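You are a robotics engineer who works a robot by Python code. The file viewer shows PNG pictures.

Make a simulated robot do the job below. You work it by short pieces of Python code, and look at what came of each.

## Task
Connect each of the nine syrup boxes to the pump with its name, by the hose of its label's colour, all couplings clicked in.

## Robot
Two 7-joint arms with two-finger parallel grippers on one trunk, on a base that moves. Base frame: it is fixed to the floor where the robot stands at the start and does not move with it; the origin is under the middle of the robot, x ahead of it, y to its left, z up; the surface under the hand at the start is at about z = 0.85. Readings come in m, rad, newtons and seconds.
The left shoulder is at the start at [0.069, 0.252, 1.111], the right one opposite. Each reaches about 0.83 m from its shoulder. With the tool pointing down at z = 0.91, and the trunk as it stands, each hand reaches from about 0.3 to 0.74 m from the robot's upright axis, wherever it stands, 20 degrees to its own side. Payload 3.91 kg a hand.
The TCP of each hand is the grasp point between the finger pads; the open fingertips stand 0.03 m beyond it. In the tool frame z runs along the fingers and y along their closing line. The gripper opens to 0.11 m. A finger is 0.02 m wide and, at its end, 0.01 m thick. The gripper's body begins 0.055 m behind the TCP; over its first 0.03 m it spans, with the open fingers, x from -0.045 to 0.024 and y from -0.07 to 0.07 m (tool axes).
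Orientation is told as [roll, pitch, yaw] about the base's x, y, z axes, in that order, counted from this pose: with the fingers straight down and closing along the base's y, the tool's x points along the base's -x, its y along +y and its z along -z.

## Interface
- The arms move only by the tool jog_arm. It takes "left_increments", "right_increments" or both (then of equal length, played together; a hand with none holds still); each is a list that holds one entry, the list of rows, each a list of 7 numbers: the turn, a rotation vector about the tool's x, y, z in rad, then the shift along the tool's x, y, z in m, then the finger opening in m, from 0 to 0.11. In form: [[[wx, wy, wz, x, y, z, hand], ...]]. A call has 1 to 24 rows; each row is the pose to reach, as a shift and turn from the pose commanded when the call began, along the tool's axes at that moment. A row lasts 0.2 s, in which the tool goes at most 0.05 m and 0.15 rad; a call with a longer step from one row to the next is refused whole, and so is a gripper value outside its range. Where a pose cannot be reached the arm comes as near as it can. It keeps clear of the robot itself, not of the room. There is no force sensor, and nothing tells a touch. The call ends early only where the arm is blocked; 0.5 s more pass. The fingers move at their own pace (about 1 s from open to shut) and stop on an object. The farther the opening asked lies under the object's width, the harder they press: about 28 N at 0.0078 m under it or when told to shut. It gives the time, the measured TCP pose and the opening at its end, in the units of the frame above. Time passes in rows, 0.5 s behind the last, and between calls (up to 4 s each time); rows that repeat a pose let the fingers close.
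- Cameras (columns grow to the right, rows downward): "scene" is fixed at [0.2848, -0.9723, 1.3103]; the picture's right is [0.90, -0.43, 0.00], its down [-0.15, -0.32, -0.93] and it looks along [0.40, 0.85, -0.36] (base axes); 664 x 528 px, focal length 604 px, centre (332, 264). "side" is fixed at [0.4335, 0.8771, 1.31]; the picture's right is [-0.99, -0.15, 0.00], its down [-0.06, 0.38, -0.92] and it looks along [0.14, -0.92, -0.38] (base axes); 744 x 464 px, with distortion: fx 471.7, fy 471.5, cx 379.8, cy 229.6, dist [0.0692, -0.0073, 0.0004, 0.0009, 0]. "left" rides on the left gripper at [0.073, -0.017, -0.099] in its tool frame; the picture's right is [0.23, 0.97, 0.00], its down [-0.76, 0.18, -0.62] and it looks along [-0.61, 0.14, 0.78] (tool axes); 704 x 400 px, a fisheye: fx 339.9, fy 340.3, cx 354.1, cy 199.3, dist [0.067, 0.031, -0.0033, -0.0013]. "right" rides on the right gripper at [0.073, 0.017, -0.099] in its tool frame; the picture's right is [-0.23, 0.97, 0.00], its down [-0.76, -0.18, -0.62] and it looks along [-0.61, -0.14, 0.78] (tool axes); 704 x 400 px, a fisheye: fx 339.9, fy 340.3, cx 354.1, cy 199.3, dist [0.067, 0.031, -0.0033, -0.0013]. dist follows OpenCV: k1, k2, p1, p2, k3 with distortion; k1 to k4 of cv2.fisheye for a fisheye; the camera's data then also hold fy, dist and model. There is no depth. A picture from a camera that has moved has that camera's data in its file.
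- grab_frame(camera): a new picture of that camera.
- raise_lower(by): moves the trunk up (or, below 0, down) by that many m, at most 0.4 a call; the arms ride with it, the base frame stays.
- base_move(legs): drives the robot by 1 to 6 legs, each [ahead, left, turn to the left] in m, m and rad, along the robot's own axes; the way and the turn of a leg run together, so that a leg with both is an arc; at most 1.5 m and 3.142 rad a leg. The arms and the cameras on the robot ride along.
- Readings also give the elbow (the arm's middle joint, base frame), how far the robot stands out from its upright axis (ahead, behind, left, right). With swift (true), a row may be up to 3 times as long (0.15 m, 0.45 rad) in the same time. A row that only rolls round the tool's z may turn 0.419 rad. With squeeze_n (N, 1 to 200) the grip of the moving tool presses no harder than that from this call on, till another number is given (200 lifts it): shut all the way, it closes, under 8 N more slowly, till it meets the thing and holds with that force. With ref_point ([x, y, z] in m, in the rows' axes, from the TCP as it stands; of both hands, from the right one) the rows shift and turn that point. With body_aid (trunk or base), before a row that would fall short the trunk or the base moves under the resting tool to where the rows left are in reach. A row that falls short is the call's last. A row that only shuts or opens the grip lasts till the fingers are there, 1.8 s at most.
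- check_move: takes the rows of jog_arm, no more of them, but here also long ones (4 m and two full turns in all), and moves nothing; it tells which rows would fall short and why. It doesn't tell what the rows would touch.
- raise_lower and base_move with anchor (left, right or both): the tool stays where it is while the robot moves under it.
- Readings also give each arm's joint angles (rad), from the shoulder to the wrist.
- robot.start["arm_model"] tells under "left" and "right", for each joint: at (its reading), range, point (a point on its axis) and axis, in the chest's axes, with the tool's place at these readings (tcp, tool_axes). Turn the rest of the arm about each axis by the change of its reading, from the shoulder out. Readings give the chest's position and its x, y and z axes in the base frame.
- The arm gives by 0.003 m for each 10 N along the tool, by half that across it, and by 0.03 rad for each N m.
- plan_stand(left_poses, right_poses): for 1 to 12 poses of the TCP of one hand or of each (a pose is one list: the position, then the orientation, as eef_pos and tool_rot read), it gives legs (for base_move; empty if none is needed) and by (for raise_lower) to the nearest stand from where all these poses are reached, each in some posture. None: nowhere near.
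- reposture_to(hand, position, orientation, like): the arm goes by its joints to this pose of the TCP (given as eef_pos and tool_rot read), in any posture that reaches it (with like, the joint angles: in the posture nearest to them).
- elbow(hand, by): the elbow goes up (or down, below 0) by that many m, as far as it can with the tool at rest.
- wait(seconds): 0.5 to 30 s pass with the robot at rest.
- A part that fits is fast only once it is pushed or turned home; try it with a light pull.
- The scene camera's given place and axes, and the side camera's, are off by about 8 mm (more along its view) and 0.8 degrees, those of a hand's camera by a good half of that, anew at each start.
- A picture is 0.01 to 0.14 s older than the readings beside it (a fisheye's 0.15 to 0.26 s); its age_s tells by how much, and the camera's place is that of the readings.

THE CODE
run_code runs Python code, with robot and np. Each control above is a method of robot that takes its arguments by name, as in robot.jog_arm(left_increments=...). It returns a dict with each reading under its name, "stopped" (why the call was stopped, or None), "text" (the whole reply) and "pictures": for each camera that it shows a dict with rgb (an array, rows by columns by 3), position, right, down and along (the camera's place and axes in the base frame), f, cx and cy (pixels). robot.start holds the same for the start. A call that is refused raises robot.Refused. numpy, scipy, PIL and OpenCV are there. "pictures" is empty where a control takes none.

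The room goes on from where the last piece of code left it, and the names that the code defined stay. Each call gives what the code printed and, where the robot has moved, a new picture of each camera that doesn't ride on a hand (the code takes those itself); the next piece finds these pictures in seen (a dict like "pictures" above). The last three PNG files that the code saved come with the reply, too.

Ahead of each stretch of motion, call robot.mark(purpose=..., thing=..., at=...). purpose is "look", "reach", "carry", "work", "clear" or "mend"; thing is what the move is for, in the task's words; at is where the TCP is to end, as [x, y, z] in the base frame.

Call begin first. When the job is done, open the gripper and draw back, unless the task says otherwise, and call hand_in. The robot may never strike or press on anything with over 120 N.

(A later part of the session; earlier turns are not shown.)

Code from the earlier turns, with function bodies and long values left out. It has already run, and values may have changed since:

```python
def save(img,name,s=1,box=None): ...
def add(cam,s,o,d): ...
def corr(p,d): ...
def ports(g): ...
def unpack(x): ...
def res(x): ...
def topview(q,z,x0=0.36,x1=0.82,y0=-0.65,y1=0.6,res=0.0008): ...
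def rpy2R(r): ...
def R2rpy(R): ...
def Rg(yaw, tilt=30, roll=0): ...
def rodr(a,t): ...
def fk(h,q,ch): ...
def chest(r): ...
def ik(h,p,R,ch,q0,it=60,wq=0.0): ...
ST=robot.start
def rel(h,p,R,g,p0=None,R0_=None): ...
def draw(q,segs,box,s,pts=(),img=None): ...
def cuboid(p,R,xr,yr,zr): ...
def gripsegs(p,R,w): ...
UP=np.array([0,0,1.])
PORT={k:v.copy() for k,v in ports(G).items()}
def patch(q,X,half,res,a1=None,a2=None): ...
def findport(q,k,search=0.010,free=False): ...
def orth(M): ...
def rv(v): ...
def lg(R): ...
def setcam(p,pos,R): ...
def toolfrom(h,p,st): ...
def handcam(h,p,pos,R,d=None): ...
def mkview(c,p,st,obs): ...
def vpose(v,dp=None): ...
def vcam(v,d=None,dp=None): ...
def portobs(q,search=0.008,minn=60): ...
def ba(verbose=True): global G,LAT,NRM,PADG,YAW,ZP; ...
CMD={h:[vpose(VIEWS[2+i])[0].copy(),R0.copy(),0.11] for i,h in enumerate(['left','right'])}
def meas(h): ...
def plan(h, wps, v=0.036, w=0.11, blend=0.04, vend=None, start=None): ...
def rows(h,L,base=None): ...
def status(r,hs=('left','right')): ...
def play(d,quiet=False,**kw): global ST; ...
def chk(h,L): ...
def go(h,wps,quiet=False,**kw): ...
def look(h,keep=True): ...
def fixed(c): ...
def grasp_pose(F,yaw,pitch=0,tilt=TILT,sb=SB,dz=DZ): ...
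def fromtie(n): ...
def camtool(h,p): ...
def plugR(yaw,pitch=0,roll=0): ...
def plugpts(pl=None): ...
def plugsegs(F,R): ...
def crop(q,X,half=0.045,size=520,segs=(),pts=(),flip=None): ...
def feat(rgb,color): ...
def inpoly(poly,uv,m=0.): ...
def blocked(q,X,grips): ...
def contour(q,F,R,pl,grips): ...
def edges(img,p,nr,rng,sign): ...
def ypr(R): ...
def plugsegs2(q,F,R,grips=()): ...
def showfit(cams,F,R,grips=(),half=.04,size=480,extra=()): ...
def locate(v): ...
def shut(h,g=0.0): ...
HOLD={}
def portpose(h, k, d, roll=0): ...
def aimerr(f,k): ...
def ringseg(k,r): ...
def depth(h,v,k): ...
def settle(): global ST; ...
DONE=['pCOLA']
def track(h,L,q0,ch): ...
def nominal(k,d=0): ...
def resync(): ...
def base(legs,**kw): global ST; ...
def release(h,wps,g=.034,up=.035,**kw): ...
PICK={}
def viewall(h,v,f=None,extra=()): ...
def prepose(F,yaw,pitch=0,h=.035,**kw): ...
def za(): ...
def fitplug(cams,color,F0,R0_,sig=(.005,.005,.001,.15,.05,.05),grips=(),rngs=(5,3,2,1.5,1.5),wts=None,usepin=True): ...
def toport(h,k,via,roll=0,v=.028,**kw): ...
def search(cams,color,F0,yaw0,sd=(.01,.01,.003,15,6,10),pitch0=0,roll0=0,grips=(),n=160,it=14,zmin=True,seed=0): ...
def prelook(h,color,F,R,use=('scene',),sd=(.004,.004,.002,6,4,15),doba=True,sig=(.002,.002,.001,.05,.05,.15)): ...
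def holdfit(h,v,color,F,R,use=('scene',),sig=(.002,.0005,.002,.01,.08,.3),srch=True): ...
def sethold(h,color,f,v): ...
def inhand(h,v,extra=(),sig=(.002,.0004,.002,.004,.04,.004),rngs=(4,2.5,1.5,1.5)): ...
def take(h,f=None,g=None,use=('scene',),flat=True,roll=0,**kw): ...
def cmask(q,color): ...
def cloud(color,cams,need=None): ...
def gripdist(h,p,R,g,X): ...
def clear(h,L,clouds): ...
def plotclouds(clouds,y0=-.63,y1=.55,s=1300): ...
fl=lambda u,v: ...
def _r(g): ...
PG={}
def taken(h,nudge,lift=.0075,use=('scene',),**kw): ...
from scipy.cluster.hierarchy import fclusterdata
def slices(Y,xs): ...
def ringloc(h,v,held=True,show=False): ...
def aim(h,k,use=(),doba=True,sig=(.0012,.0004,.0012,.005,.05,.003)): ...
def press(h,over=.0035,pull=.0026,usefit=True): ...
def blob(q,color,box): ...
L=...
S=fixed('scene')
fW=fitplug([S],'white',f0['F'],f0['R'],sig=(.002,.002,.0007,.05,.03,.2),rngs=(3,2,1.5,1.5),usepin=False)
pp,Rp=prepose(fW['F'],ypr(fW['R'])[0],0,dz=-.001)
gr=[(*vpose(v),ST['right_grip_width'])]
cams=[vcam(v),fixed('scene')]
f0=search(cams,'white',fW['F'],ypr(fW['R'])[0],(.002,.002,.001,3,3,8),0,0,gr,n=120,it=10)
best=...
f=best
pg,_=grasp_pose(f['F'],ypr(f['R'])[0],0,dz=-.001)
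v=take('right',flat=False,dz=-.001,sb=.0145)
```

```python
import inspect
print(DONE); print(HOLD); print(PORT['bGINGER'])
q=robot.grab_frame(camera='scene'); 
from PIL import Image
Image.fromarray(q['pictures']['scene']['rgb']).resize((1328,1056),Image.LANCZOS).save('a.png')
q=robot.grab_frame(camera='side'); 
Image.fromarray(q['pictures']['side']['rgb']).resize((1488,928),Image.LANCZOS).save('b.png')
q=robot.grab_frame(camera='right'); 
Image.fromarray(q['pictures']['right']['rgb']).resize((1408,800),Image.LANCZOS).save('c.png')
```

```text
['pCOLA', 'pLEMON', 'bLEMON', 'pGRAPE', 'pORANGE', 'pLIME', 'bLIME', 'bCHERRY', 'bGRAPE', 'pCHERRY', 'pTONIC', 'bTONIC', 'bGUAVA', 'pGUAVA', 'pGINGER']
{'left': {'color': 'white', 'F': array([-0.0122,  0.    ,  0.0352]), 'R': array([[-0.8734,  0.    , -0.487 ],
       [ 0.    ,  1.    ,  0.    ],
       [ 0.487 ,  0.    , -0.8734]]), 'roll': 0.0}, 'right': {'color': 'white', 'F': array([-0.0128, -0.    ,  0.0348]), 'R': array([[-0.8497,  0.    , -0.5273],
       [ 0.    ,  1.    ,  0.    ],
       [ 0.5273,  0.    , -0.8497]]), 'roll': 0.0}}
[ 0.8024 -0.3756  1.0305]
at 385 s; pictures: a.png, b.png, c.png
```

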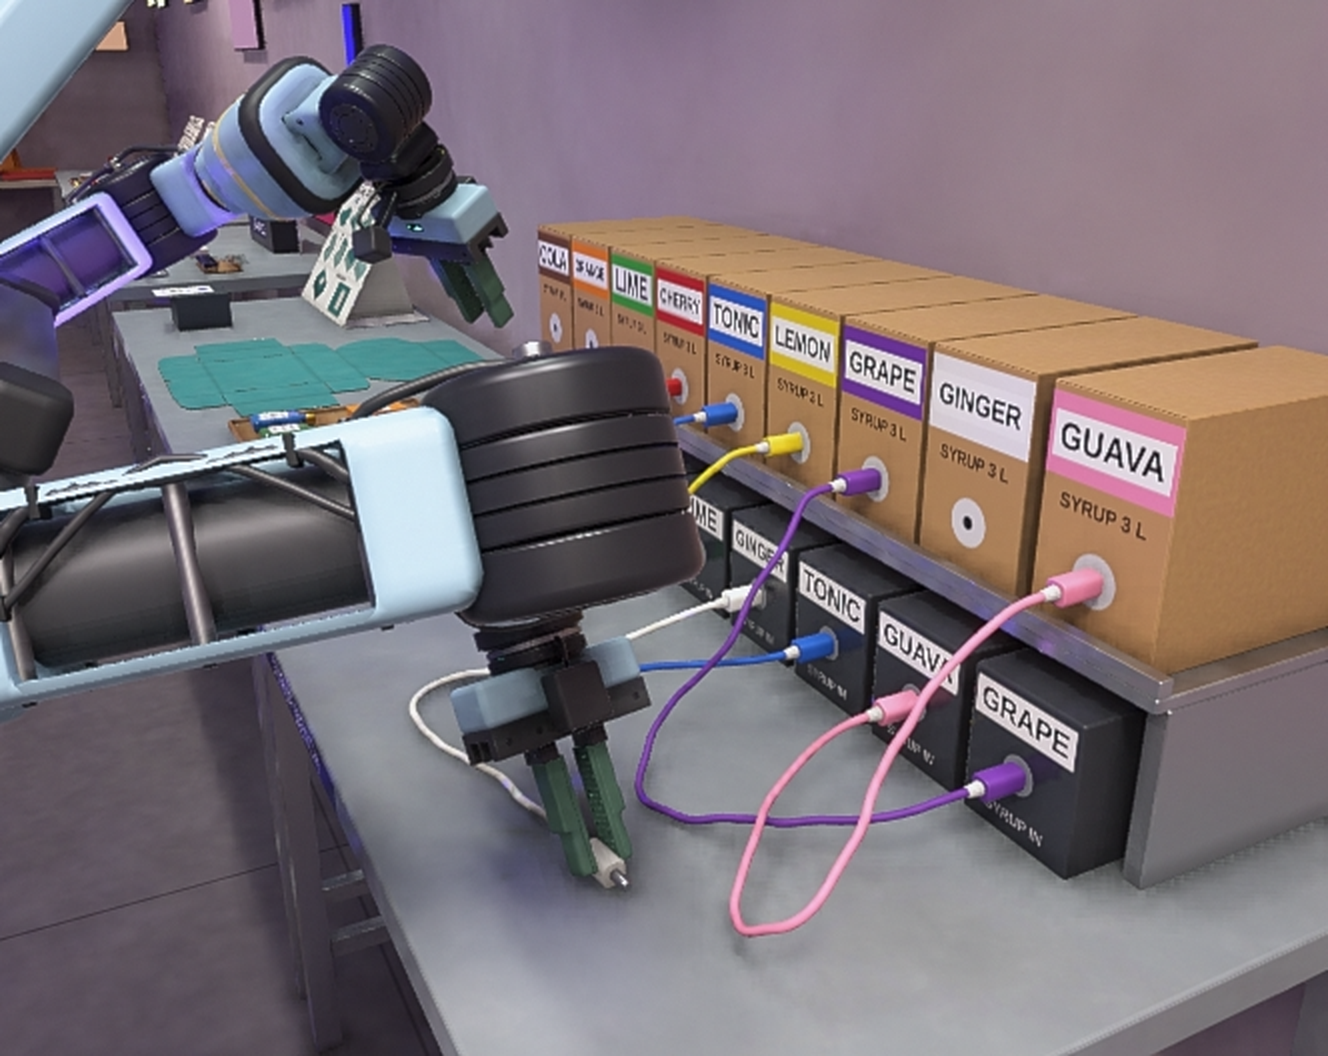

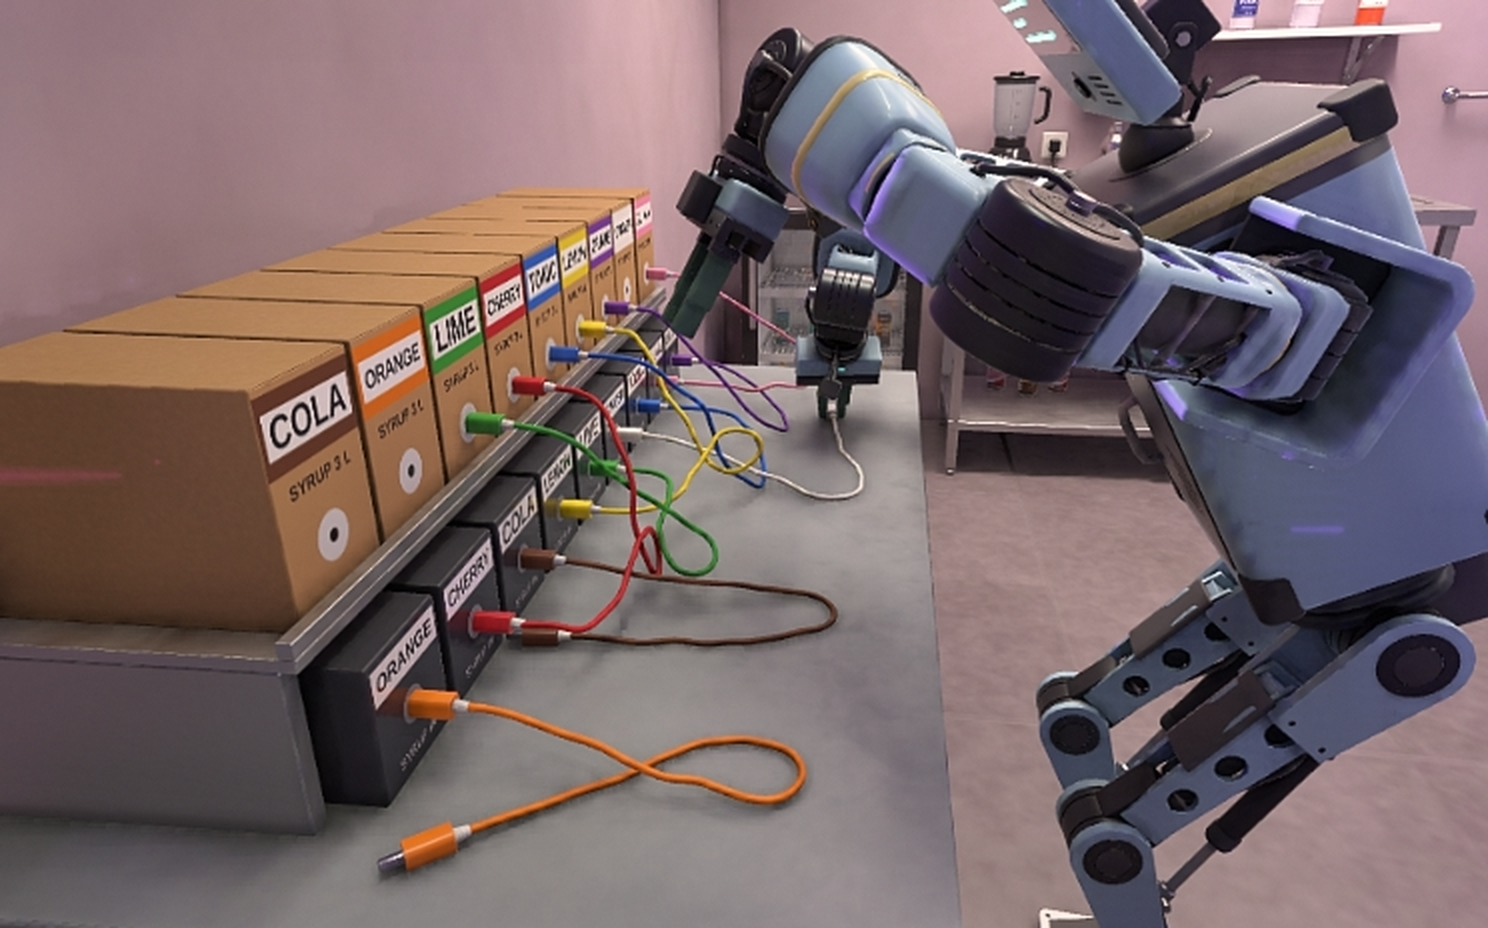

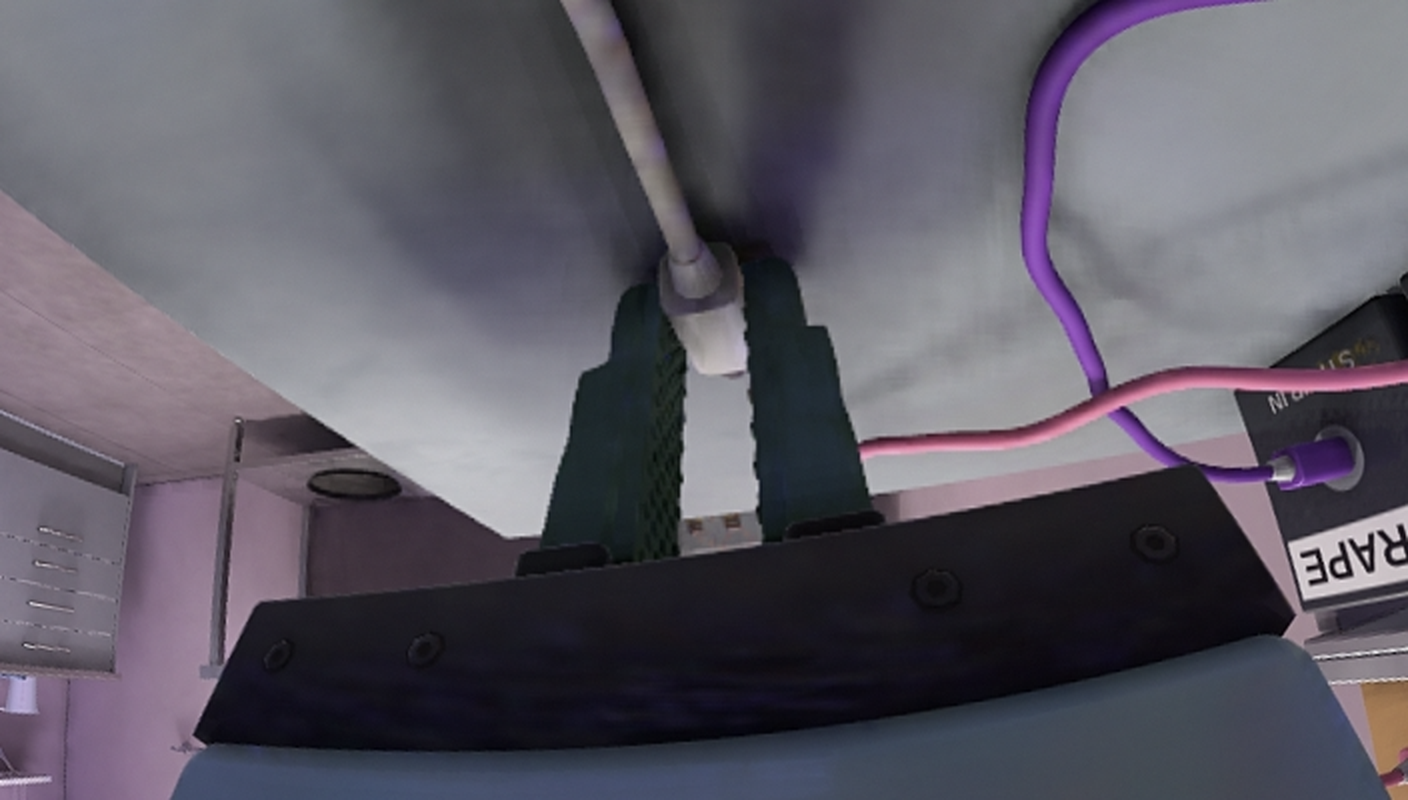

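```python
H=HOLD['right']; t=np.radians(30.5); c0=H['F']-H['R'][:,0]*.015
H['R']=np.array([[-np.cos(t),0,-np.sin(t)],[0,1,0],[np.sin(t),0,-np.cos(t)]]); H['F']=c0+H['R'][:,0]*.015
pp,Rp=portpose('right','bGINGER',.027); print(pp)
robot.mark(purpose='carry',thing='white hose coupling to the GINGER box',at=pp.tolist())
p=CMD['right'][0]
toport('right','bGINGER',[(p+[0,0,.05],Rg(-76),0),(np.array([.56,-.378,1.04]),Rg(-42),0),(np.array([.66,-.376,1.085]),Rg(-5),0)])
f=aim('right','bGINGER',use=('scene',))
```

```text
[ 0.7467 -0.3765  1.0536]
right at [ 0.746  -0.3769  1.0538] rot [ -0.5 -30.5   1.4] err mm [ 0.5 -0.4  0.2] deg [-0.39 -0.05  0.27] grip 0.015 elbow [ 0.42 -0.58  1.2 ] q [ 2.42  0.51 -1.79  1.35  1.47 -1.23  0.86]
rings [('bLEMON', 23), ('bGRAPE', 37), ('bGINGER', 10), ('pGRAPE', 30), ('bGUAVA', 37)] tip moved [ 0.85 -0.3   0.24] bias 0.01 med 0.08
ports [] dp [ 0.8 -0.3  0.2  1.1 -0.1 -0.1] act-cmd [ 1.2 -0.3  0.6]
aim by hold [-12.1  -0.4   0.6] by fit [-12.3  -0.5   0.5] [ 1.  -0.7 -0.3] shift [ -0.2  -0.1   0.   -0.4 -13.    0.2] bias [ 0.9  0.  -0.1  0. ] med 0.24
at 390 s; pictures: scene, side, a.png, b.png
```

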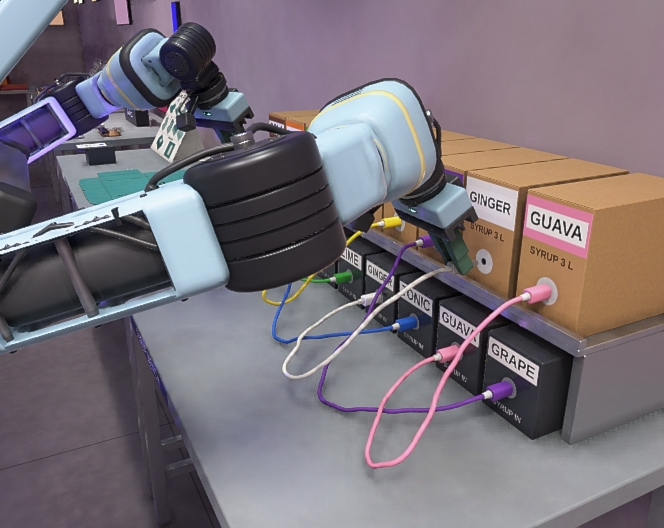

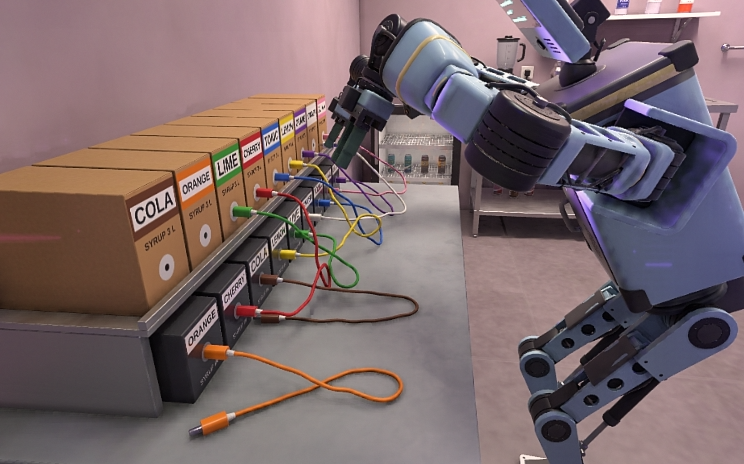

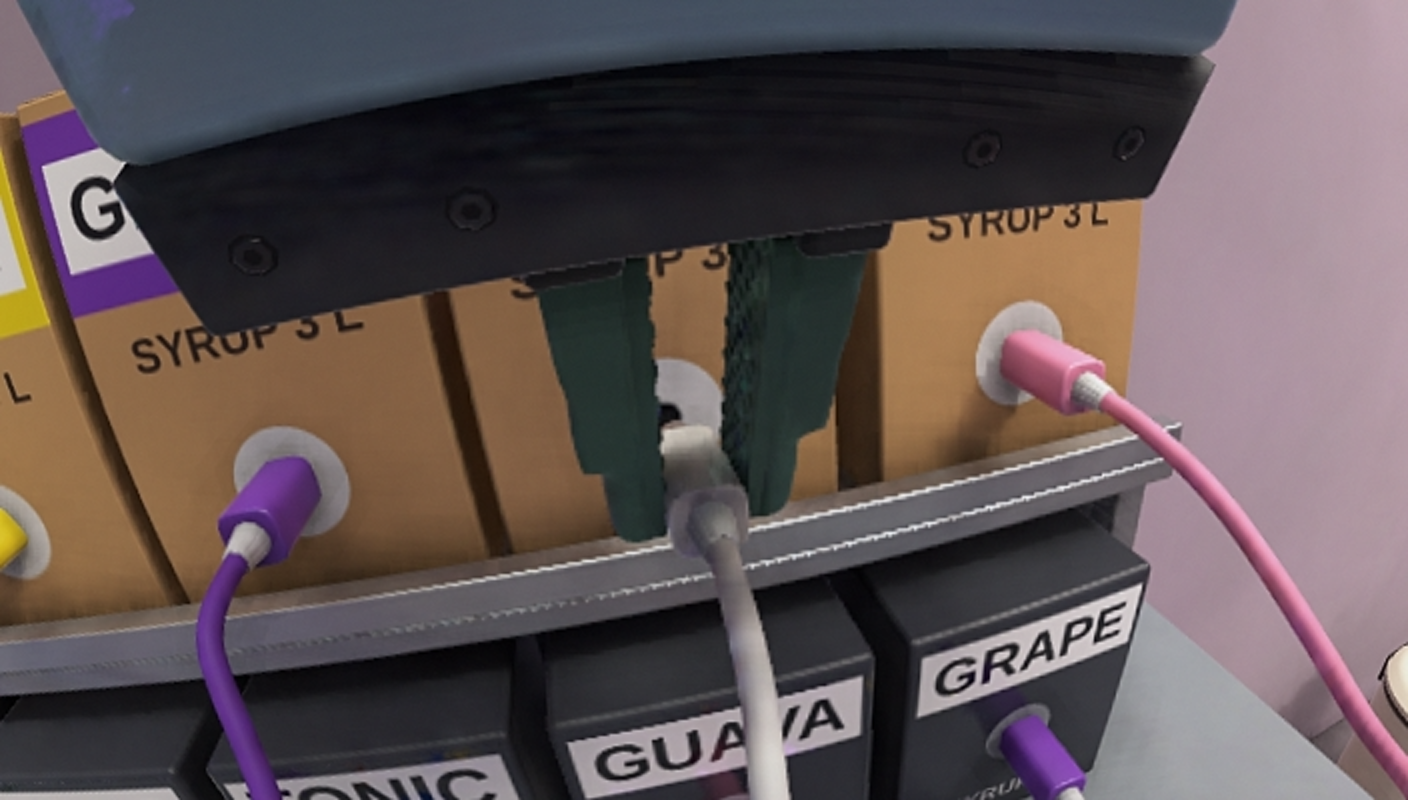

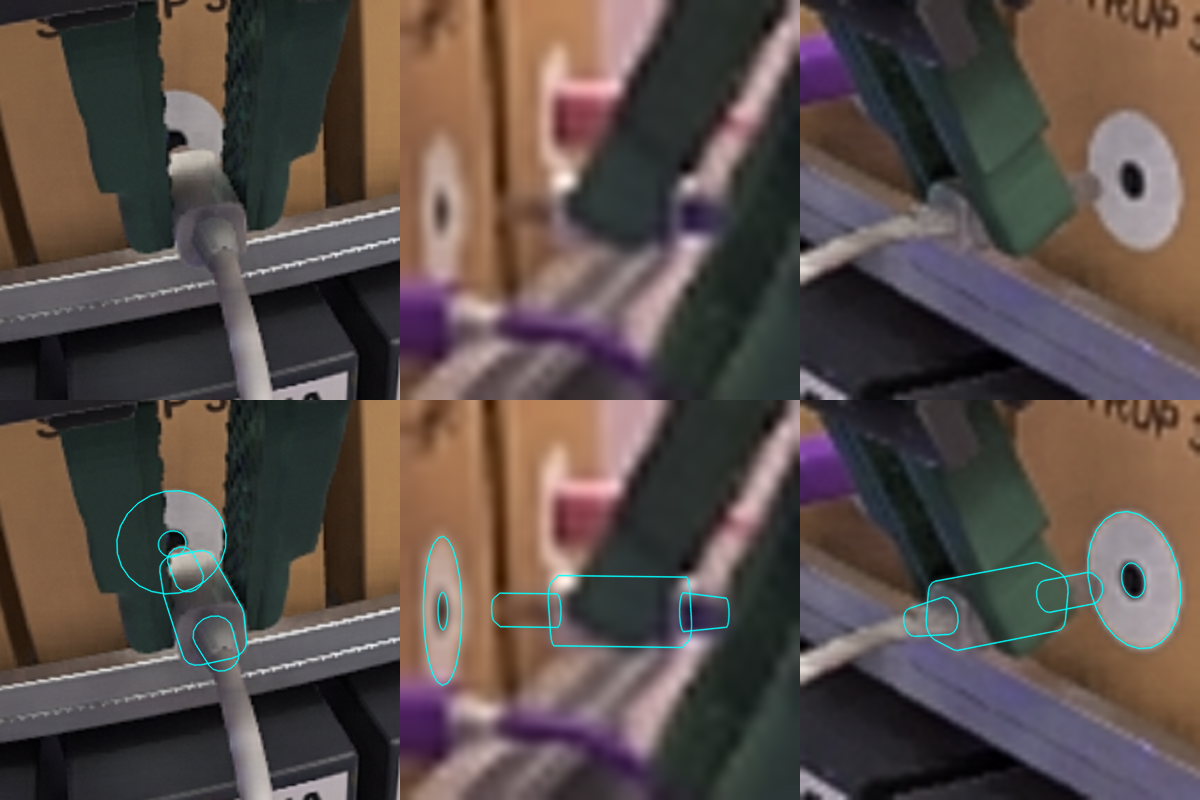

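```python
ok=press('right'); print(ok)
```

```text
hold [-12.8  -0.2  34.3] tilt 31.2 roll 0
pressed: reading from seat [0.2 1.5 0.9]
rings [('bGRAPE', 37), ('bGINGER', 8), ('pGRAPE', 16), ('bGUAVA', 37)] tip moved [ 0.07 -0.4  -0.3 ] bias 0.00 med 0.09
pulled by 2.6: reading [-0.3  1.  -0. ] face by ports [-1.   0.1 -0.2] [] slip [-0.1  0.  -0.3 -0.7 -4.6  0. ] grip 0.015
True
at 393 s; pictures: scene, side, b.png
```

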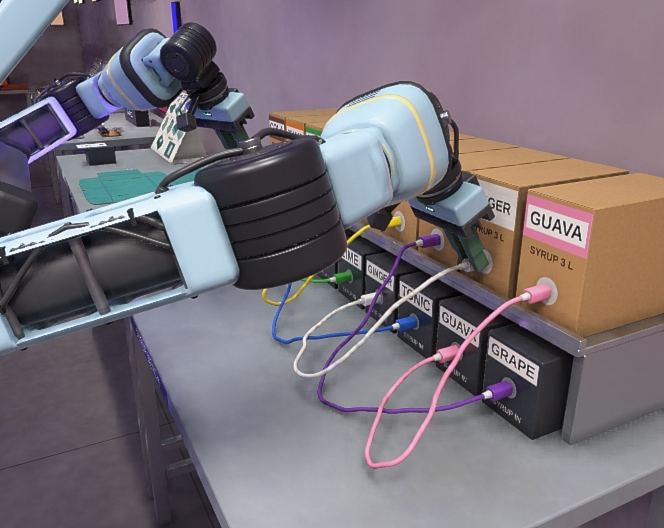

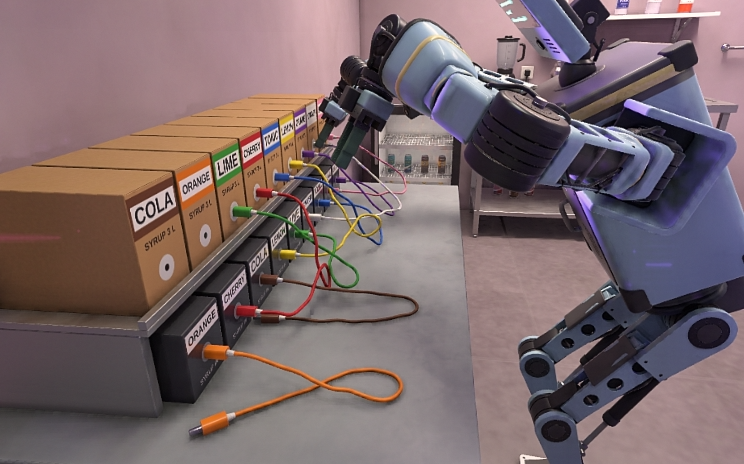

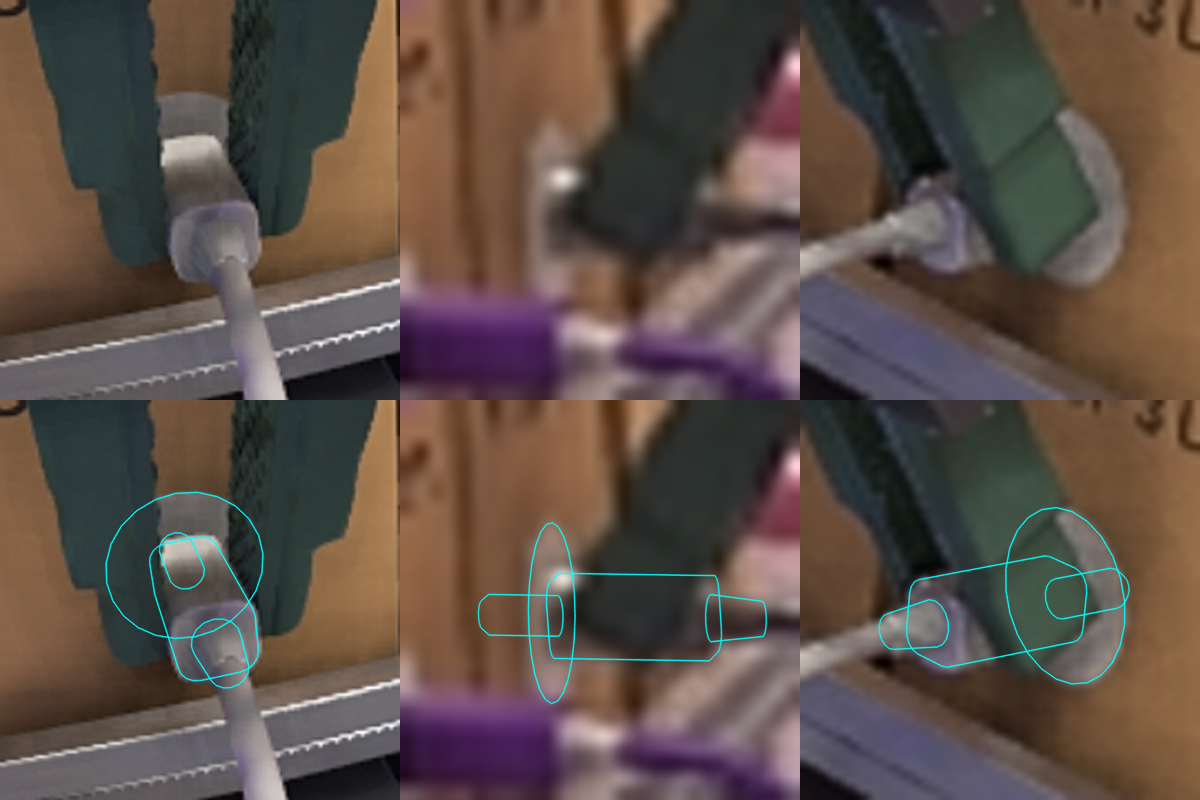

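```python
DONE.append('bGINGER')
tgt=np.array([.58,-.43,1.15])
robot.mark(purpose='clear',thing='let go of the white coupling at the GINGER box',at=tgt.tolist())
L=release('right',[(np.array([.68,-.39,1.125]),Rg(-3),.028),(tgt,Rg(-12),.028)],g=.028)
play({'right':L}); settle()
qs=fixed('scene'); save(qs['rgb'],'a.png',4,box=(340,170,600,430))
vl=look('left',False); locate(vl); ql=vcam(vl); save(ql['rgb'][::-1,::-1],'b.png',2)
qd=fixed('side'); save(qd['rgb'],'c.png',5,box=(170,170,450,450))
```

```text
right at [ 0.5785 -0.4296  1.1508] rot [  0.1 -30.4 -12. ] err mm [-1.5  0.4  0.8] deg [-0.03 -0.37  0.05] grip 0.0277 elbow [ 0.34 -0.67  1.24] q [ 2.68  0.83 -1.66  1.93  1.56 -1.62  1.28]
at 396 s; pictures: scene, side, a.png, b.png, c.png
```

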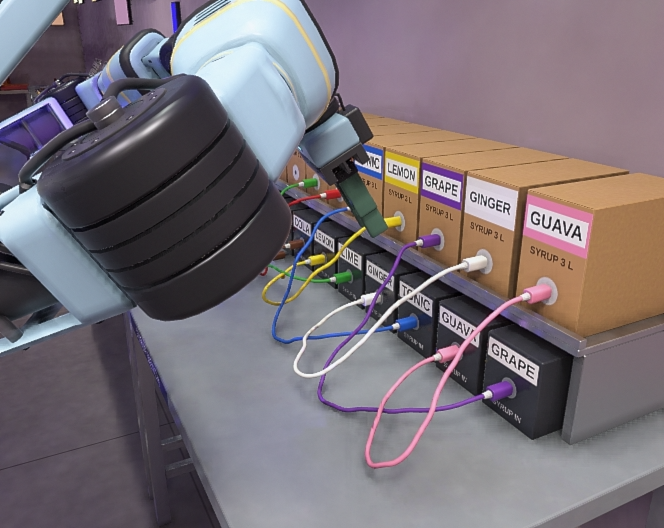

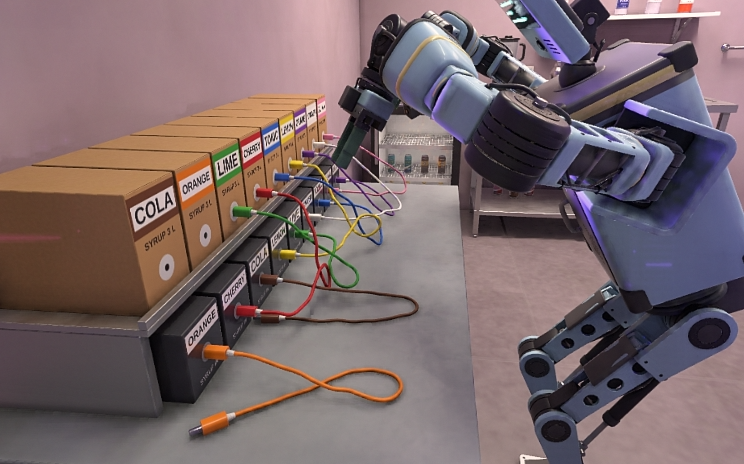

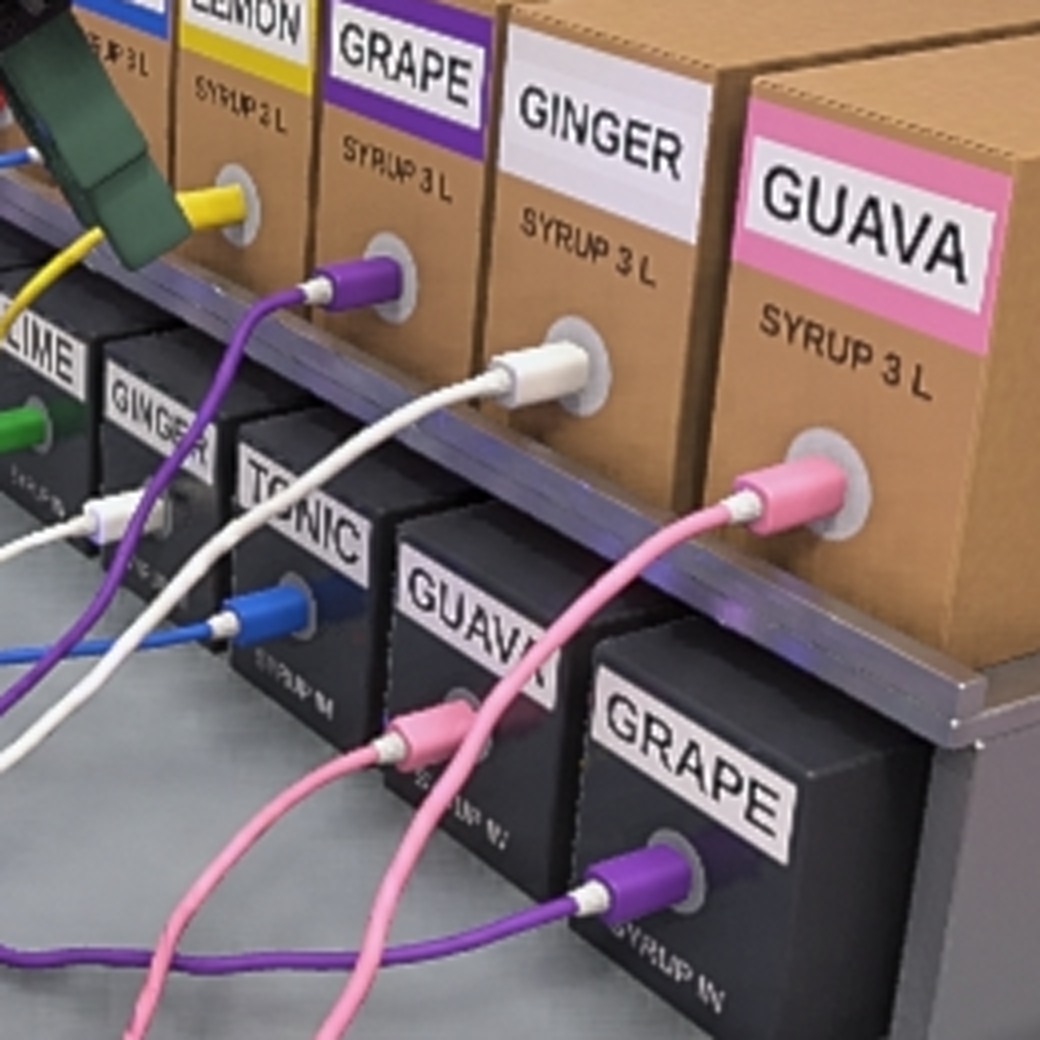

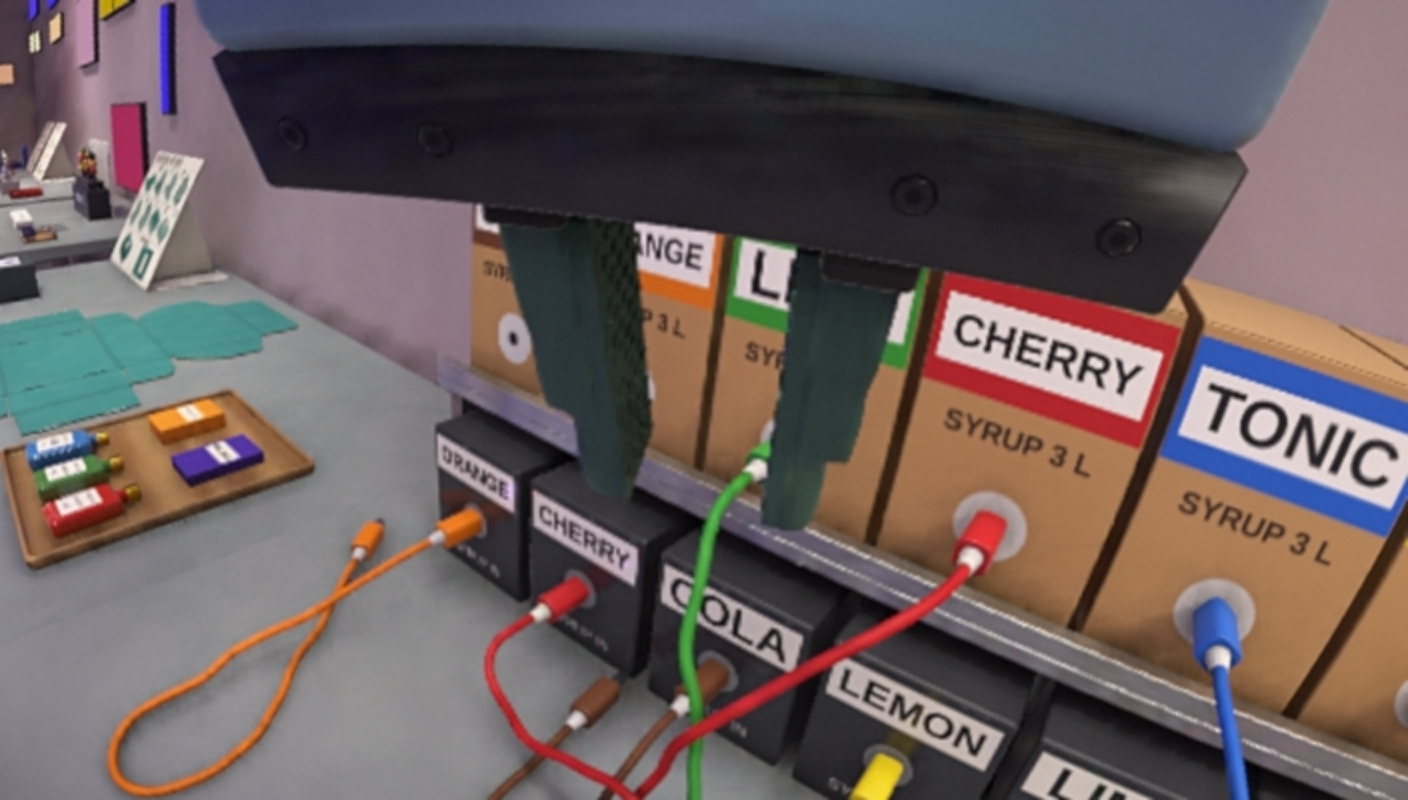

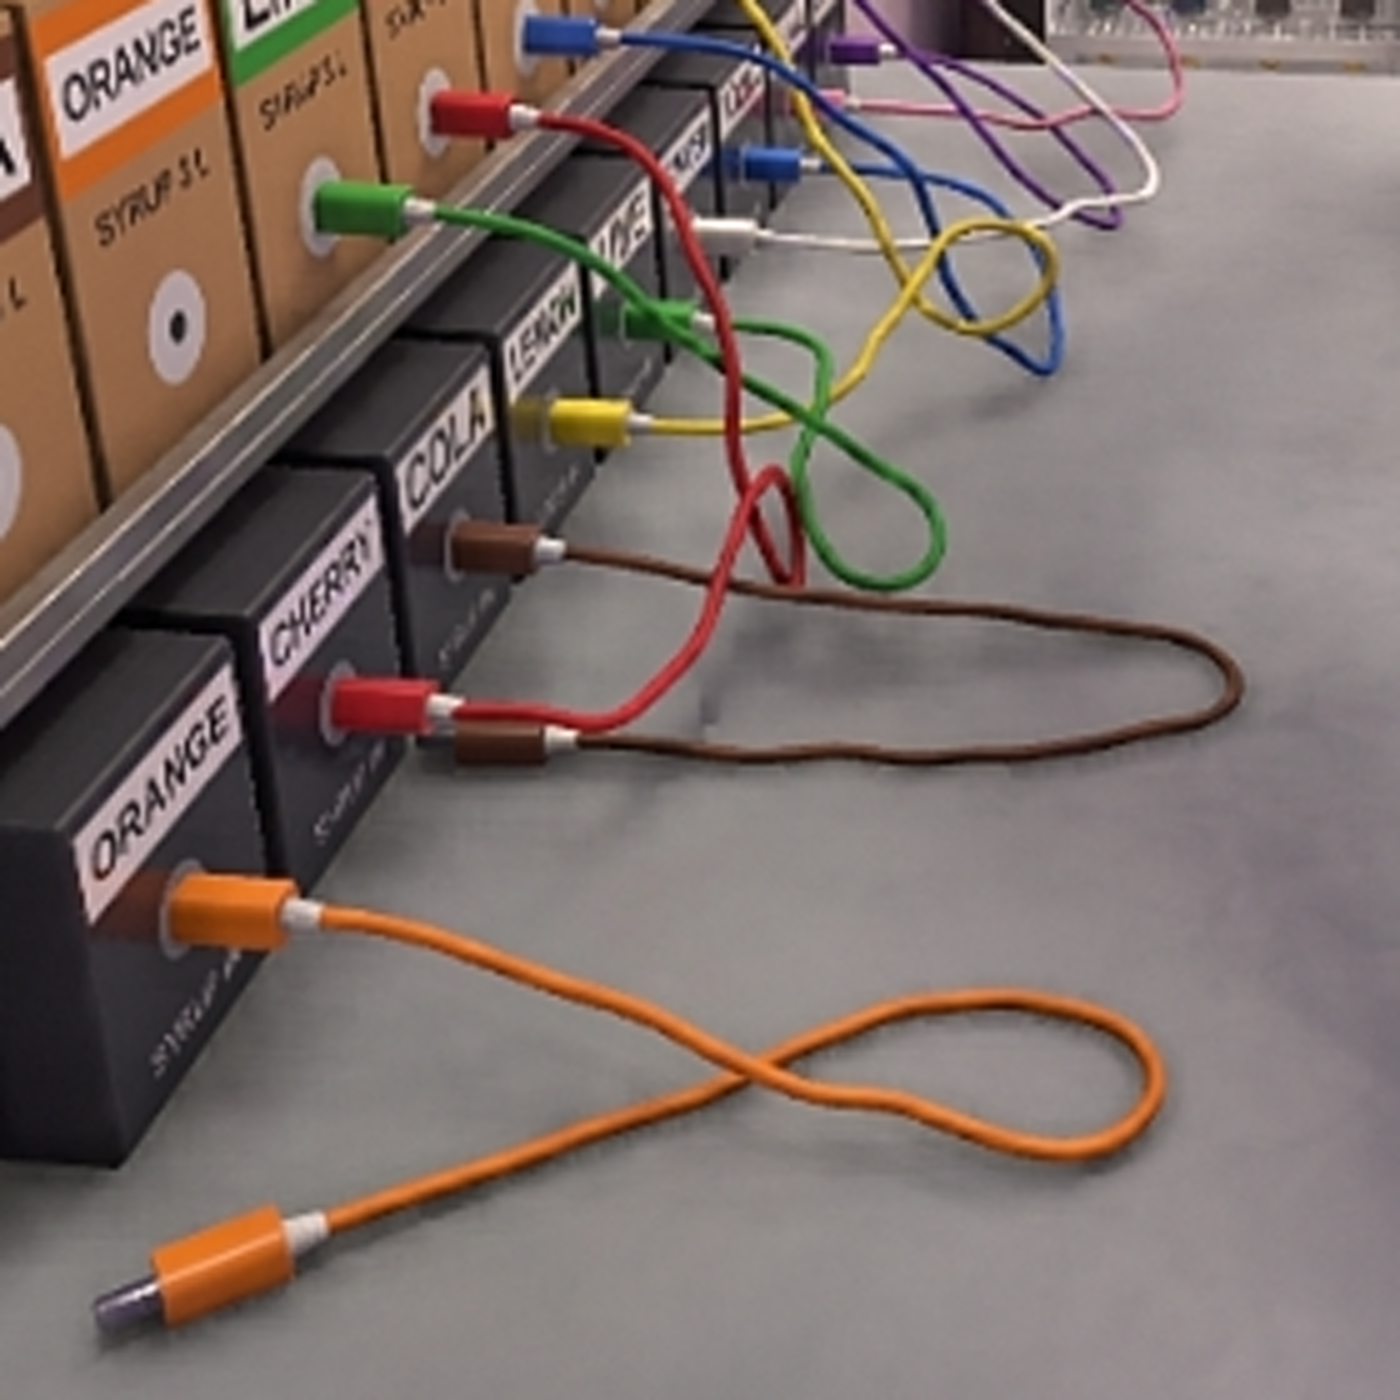

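```python
cams=[ql,qd]
out=[]
for c,F0,y0 in [('brown',(.738,.21,za()),0),('orange',(.725,.455,za()),30)]:
    f0=search(cams,c,np.array(F0),y0,(.008,.008,.001,10,2,3))
    f=fitplug(cams,c,f0['F'],f0['R'],sig=(.002,.002,.001,.05,.05,.15),rngs=(3,2,1.5,1.5)); PG[c]=f
    print(c,f['F'],ypr(f['R']),f['med']); out.append(showfit([ql,qd],f['F'],f['R'],size=300))
save(np.concatenate(out,1),'a.png')
Xr=cloud('red',cams); Xg=cloud('green',cams)
print(len(Xr),len(Xg))
Z=Xr[(Xr[:,2]<.97)&(Xr[:,1]>.1)]
for y in np.arange(.27,.09,-.01):
    m=abs(Z[:,1]-y)<.003; W=Z[m]
    if len(W)>1:
        lab=fclusterdata(W,.012,'distance'); print('y %.2f'%y,[W[lab==l].mean(0)[[0,2]].round(3).tolist() for l in set(lab)])
print('green'); slices(Xg,np.arange(.76,.58,-.015))
```

```text
brown [0.738  0.2134 0.8612] [ 4.6  2.7 -1.4] 0.14145131082693563
orange [0.7209 0.4583 0.8583] [38.5 -1.2 -1.6] 0.13777520841260094
942 98
y 0.27 [[0.743, 0.901]]
y 0.26 [[0.733, 0.901]]
y 0.25 [[0.676, 0.892], [0.741, 0.903]]
y 0.24 [[0.67, 0.89]]
y 0.23 [[0.667, 0.889]]
y 0.22 [[0.664, 0.889]]
y 0.21 [[0.658, 0.896], [0.646, 0.926]]
y 0.20 [[0.653, 0.911]]
y 0.19 [[0.659, 0.898]]
y 0.18 [[0.635, 0.94], [0.668, 0.883]]
y 0.17 [[0.683, 0.86], [0.655, 0.907], [0.634, 0.942]]
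y 0.16 [[0.686, 0.854], [0.65, 0.917]]
y 0.15 [[0.653, 0.915]]
y 0.14 [[0.655, 0.913]]
y 0.13 [[0.656, 0.916]]
y 0.12 [[0.664, 0.942]]
y 0.11 [[0.668, 0.964]]
green
0.760 [[0.158, 1.038]]
0.745 [[0.154, 1.029]]
0.730 [[0.152, 1.025]]
0.715 [[0.148, 1.019]]
0.700 [[0.139, 1.004]]
0.685 [[0.13, 0.985]]
0.655 [[0.104, 0.948]]
at 396 s; pictures: a.png
```

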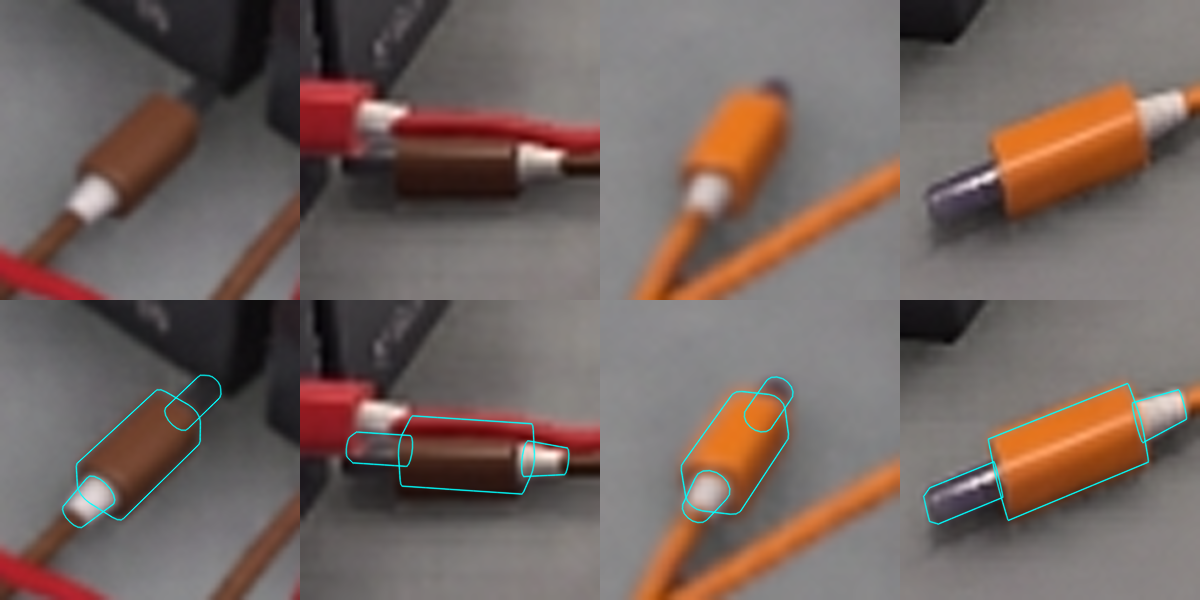

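```python
Fb=np.array([.738,.212,za()]); Fo=np.array([.721,.458,za()])
pgb,Rb=grasp_pose(Fb,3,0,sb=.0145,dz=-.001); pgo,Ro=grasp_pose(Fo,38,0,sb=.0145,dz=-.001)
print(pgb,pgo)
pc,Rc=portpose('left','bCOLA',-.004); po,Ro2=portpose('left','bORANGE',-.004)
for dy in (.22,.26,.32):
    s=np.array([0,-dy,0])
    W=[(np.array([.60,.212,.95])+s,Rb,.028),(pgb+s,Rb,.028),(np.array([.62,.22,.90])+s,Rb,0),(np.array([.64,.33,1.07])+s,Rc,0),(pc+s,Rc,0),(np.array([.68,.44,1.08])+s,Ro,0),(pgo+s,Ro,0),(np.array([.62,.40,1.1])+s,Rc,0),(po+s,Ro2,0)]
    print(dy,chk('left',W)[:300])
print(ST['robot x, y, heading'],ST['stands out'])
```

```text
[0.7085 0.2105 0.8829] [0.6978 0.4398 0.8829]
0.22 every row is in reach
0.26 every row is in reach
0.32 every row is in reach
[0.057, -0.1932, 0.003] [0.582, 0.301, 0.552, 0.543]
at 396 s; pictures: scene, side
```

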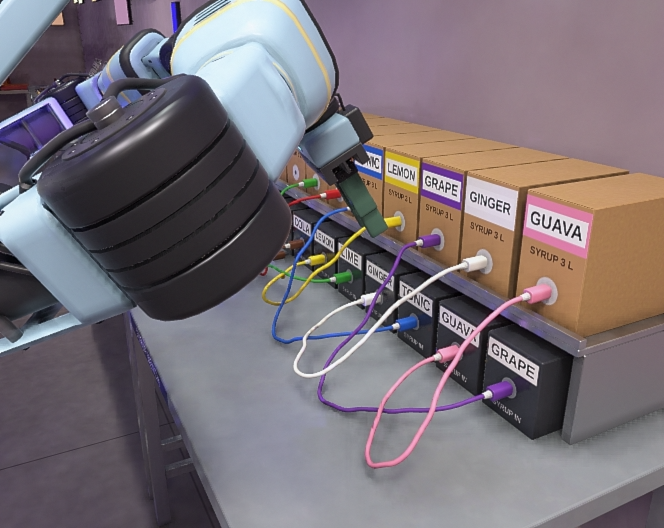

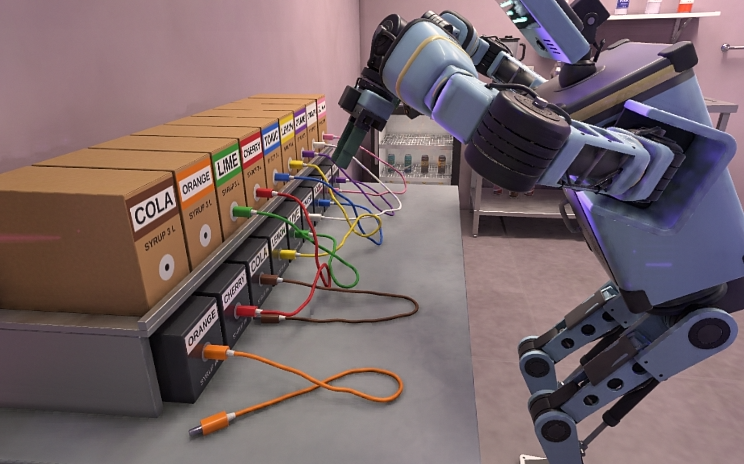

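```python
robot.mark(purpose='reach',thing='free coupling of the brown hose',at=pgb.tolist())
base([[0,.25,0]])
a=np.array([np.cos(np.radians(3)),np.sin(np.radians(3)),0])
p1=pgb-a*.072+UP*.012
go('left',[(np.array([.585,.225,.99]),Rg(5),.028),(p1-a*.03+UP*.012,Rb,.028),(p1,Rb,.028)])
f=prelook('left','brown',Fb,plugR(3,0),use=('side',),sd=(.002,.002,.001,3,2,4))
```

```text
base [0.0551, 0.0577, 0.004] stopped None t 3.0 stands [0.582, 0.301, 0.551, 0.543]
left at [0.6074 0.3411 1.1301] rot [ -0.4 -30.1  25.2] err mm [-0.7 -0.4 -0.9] deg [-0.37 -0.26 -0.16] grip 0.0279 elbow [0.35 0.54 1.19] q [ 2.42  0.84 -1.42  1.83  1.36 -1.8   1.35]
right at [ 0.5798 -0.179   1.1492] rot [ -0.1 -30.3 -11.7] err mm [-1.2  0.5  0.8] deg [-0.1  -0.24  0.05] grip 0.0277 elbow [ 0.34 -0.42  1.24] q [ 2.68  0.82 -1.66  1.92  1.56 -1.62  1.28]
left at [0.6363 0.2037 0.8955] rot [ -0.4 -30.4   3.2] err mm [-0.3 -3.   0.6] deg [-0.32 -0.44 -0.05] grip 0.0279 elbow [0.41 0.48 1.09] q [ 2.03  0.62 -1.64  1.86  0.98 -1.35  1.37]
ports [] dp [0. 0. 0. 0. 0. 0.] act-cmd [-0.2 -3.  -0.4]
search [0.7388 0.2125 0.8623] [3.5 2.3 0.4] 0.53
plug [0.7388 0.2138 0.8627] [5.8 5.6 1. ] sd [ 0.6  0.4  0.3 16.1 15.4 51.1] med 0.18 za 0.8579
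at 402 s; pictures: scene, side, a.png, b.png
```

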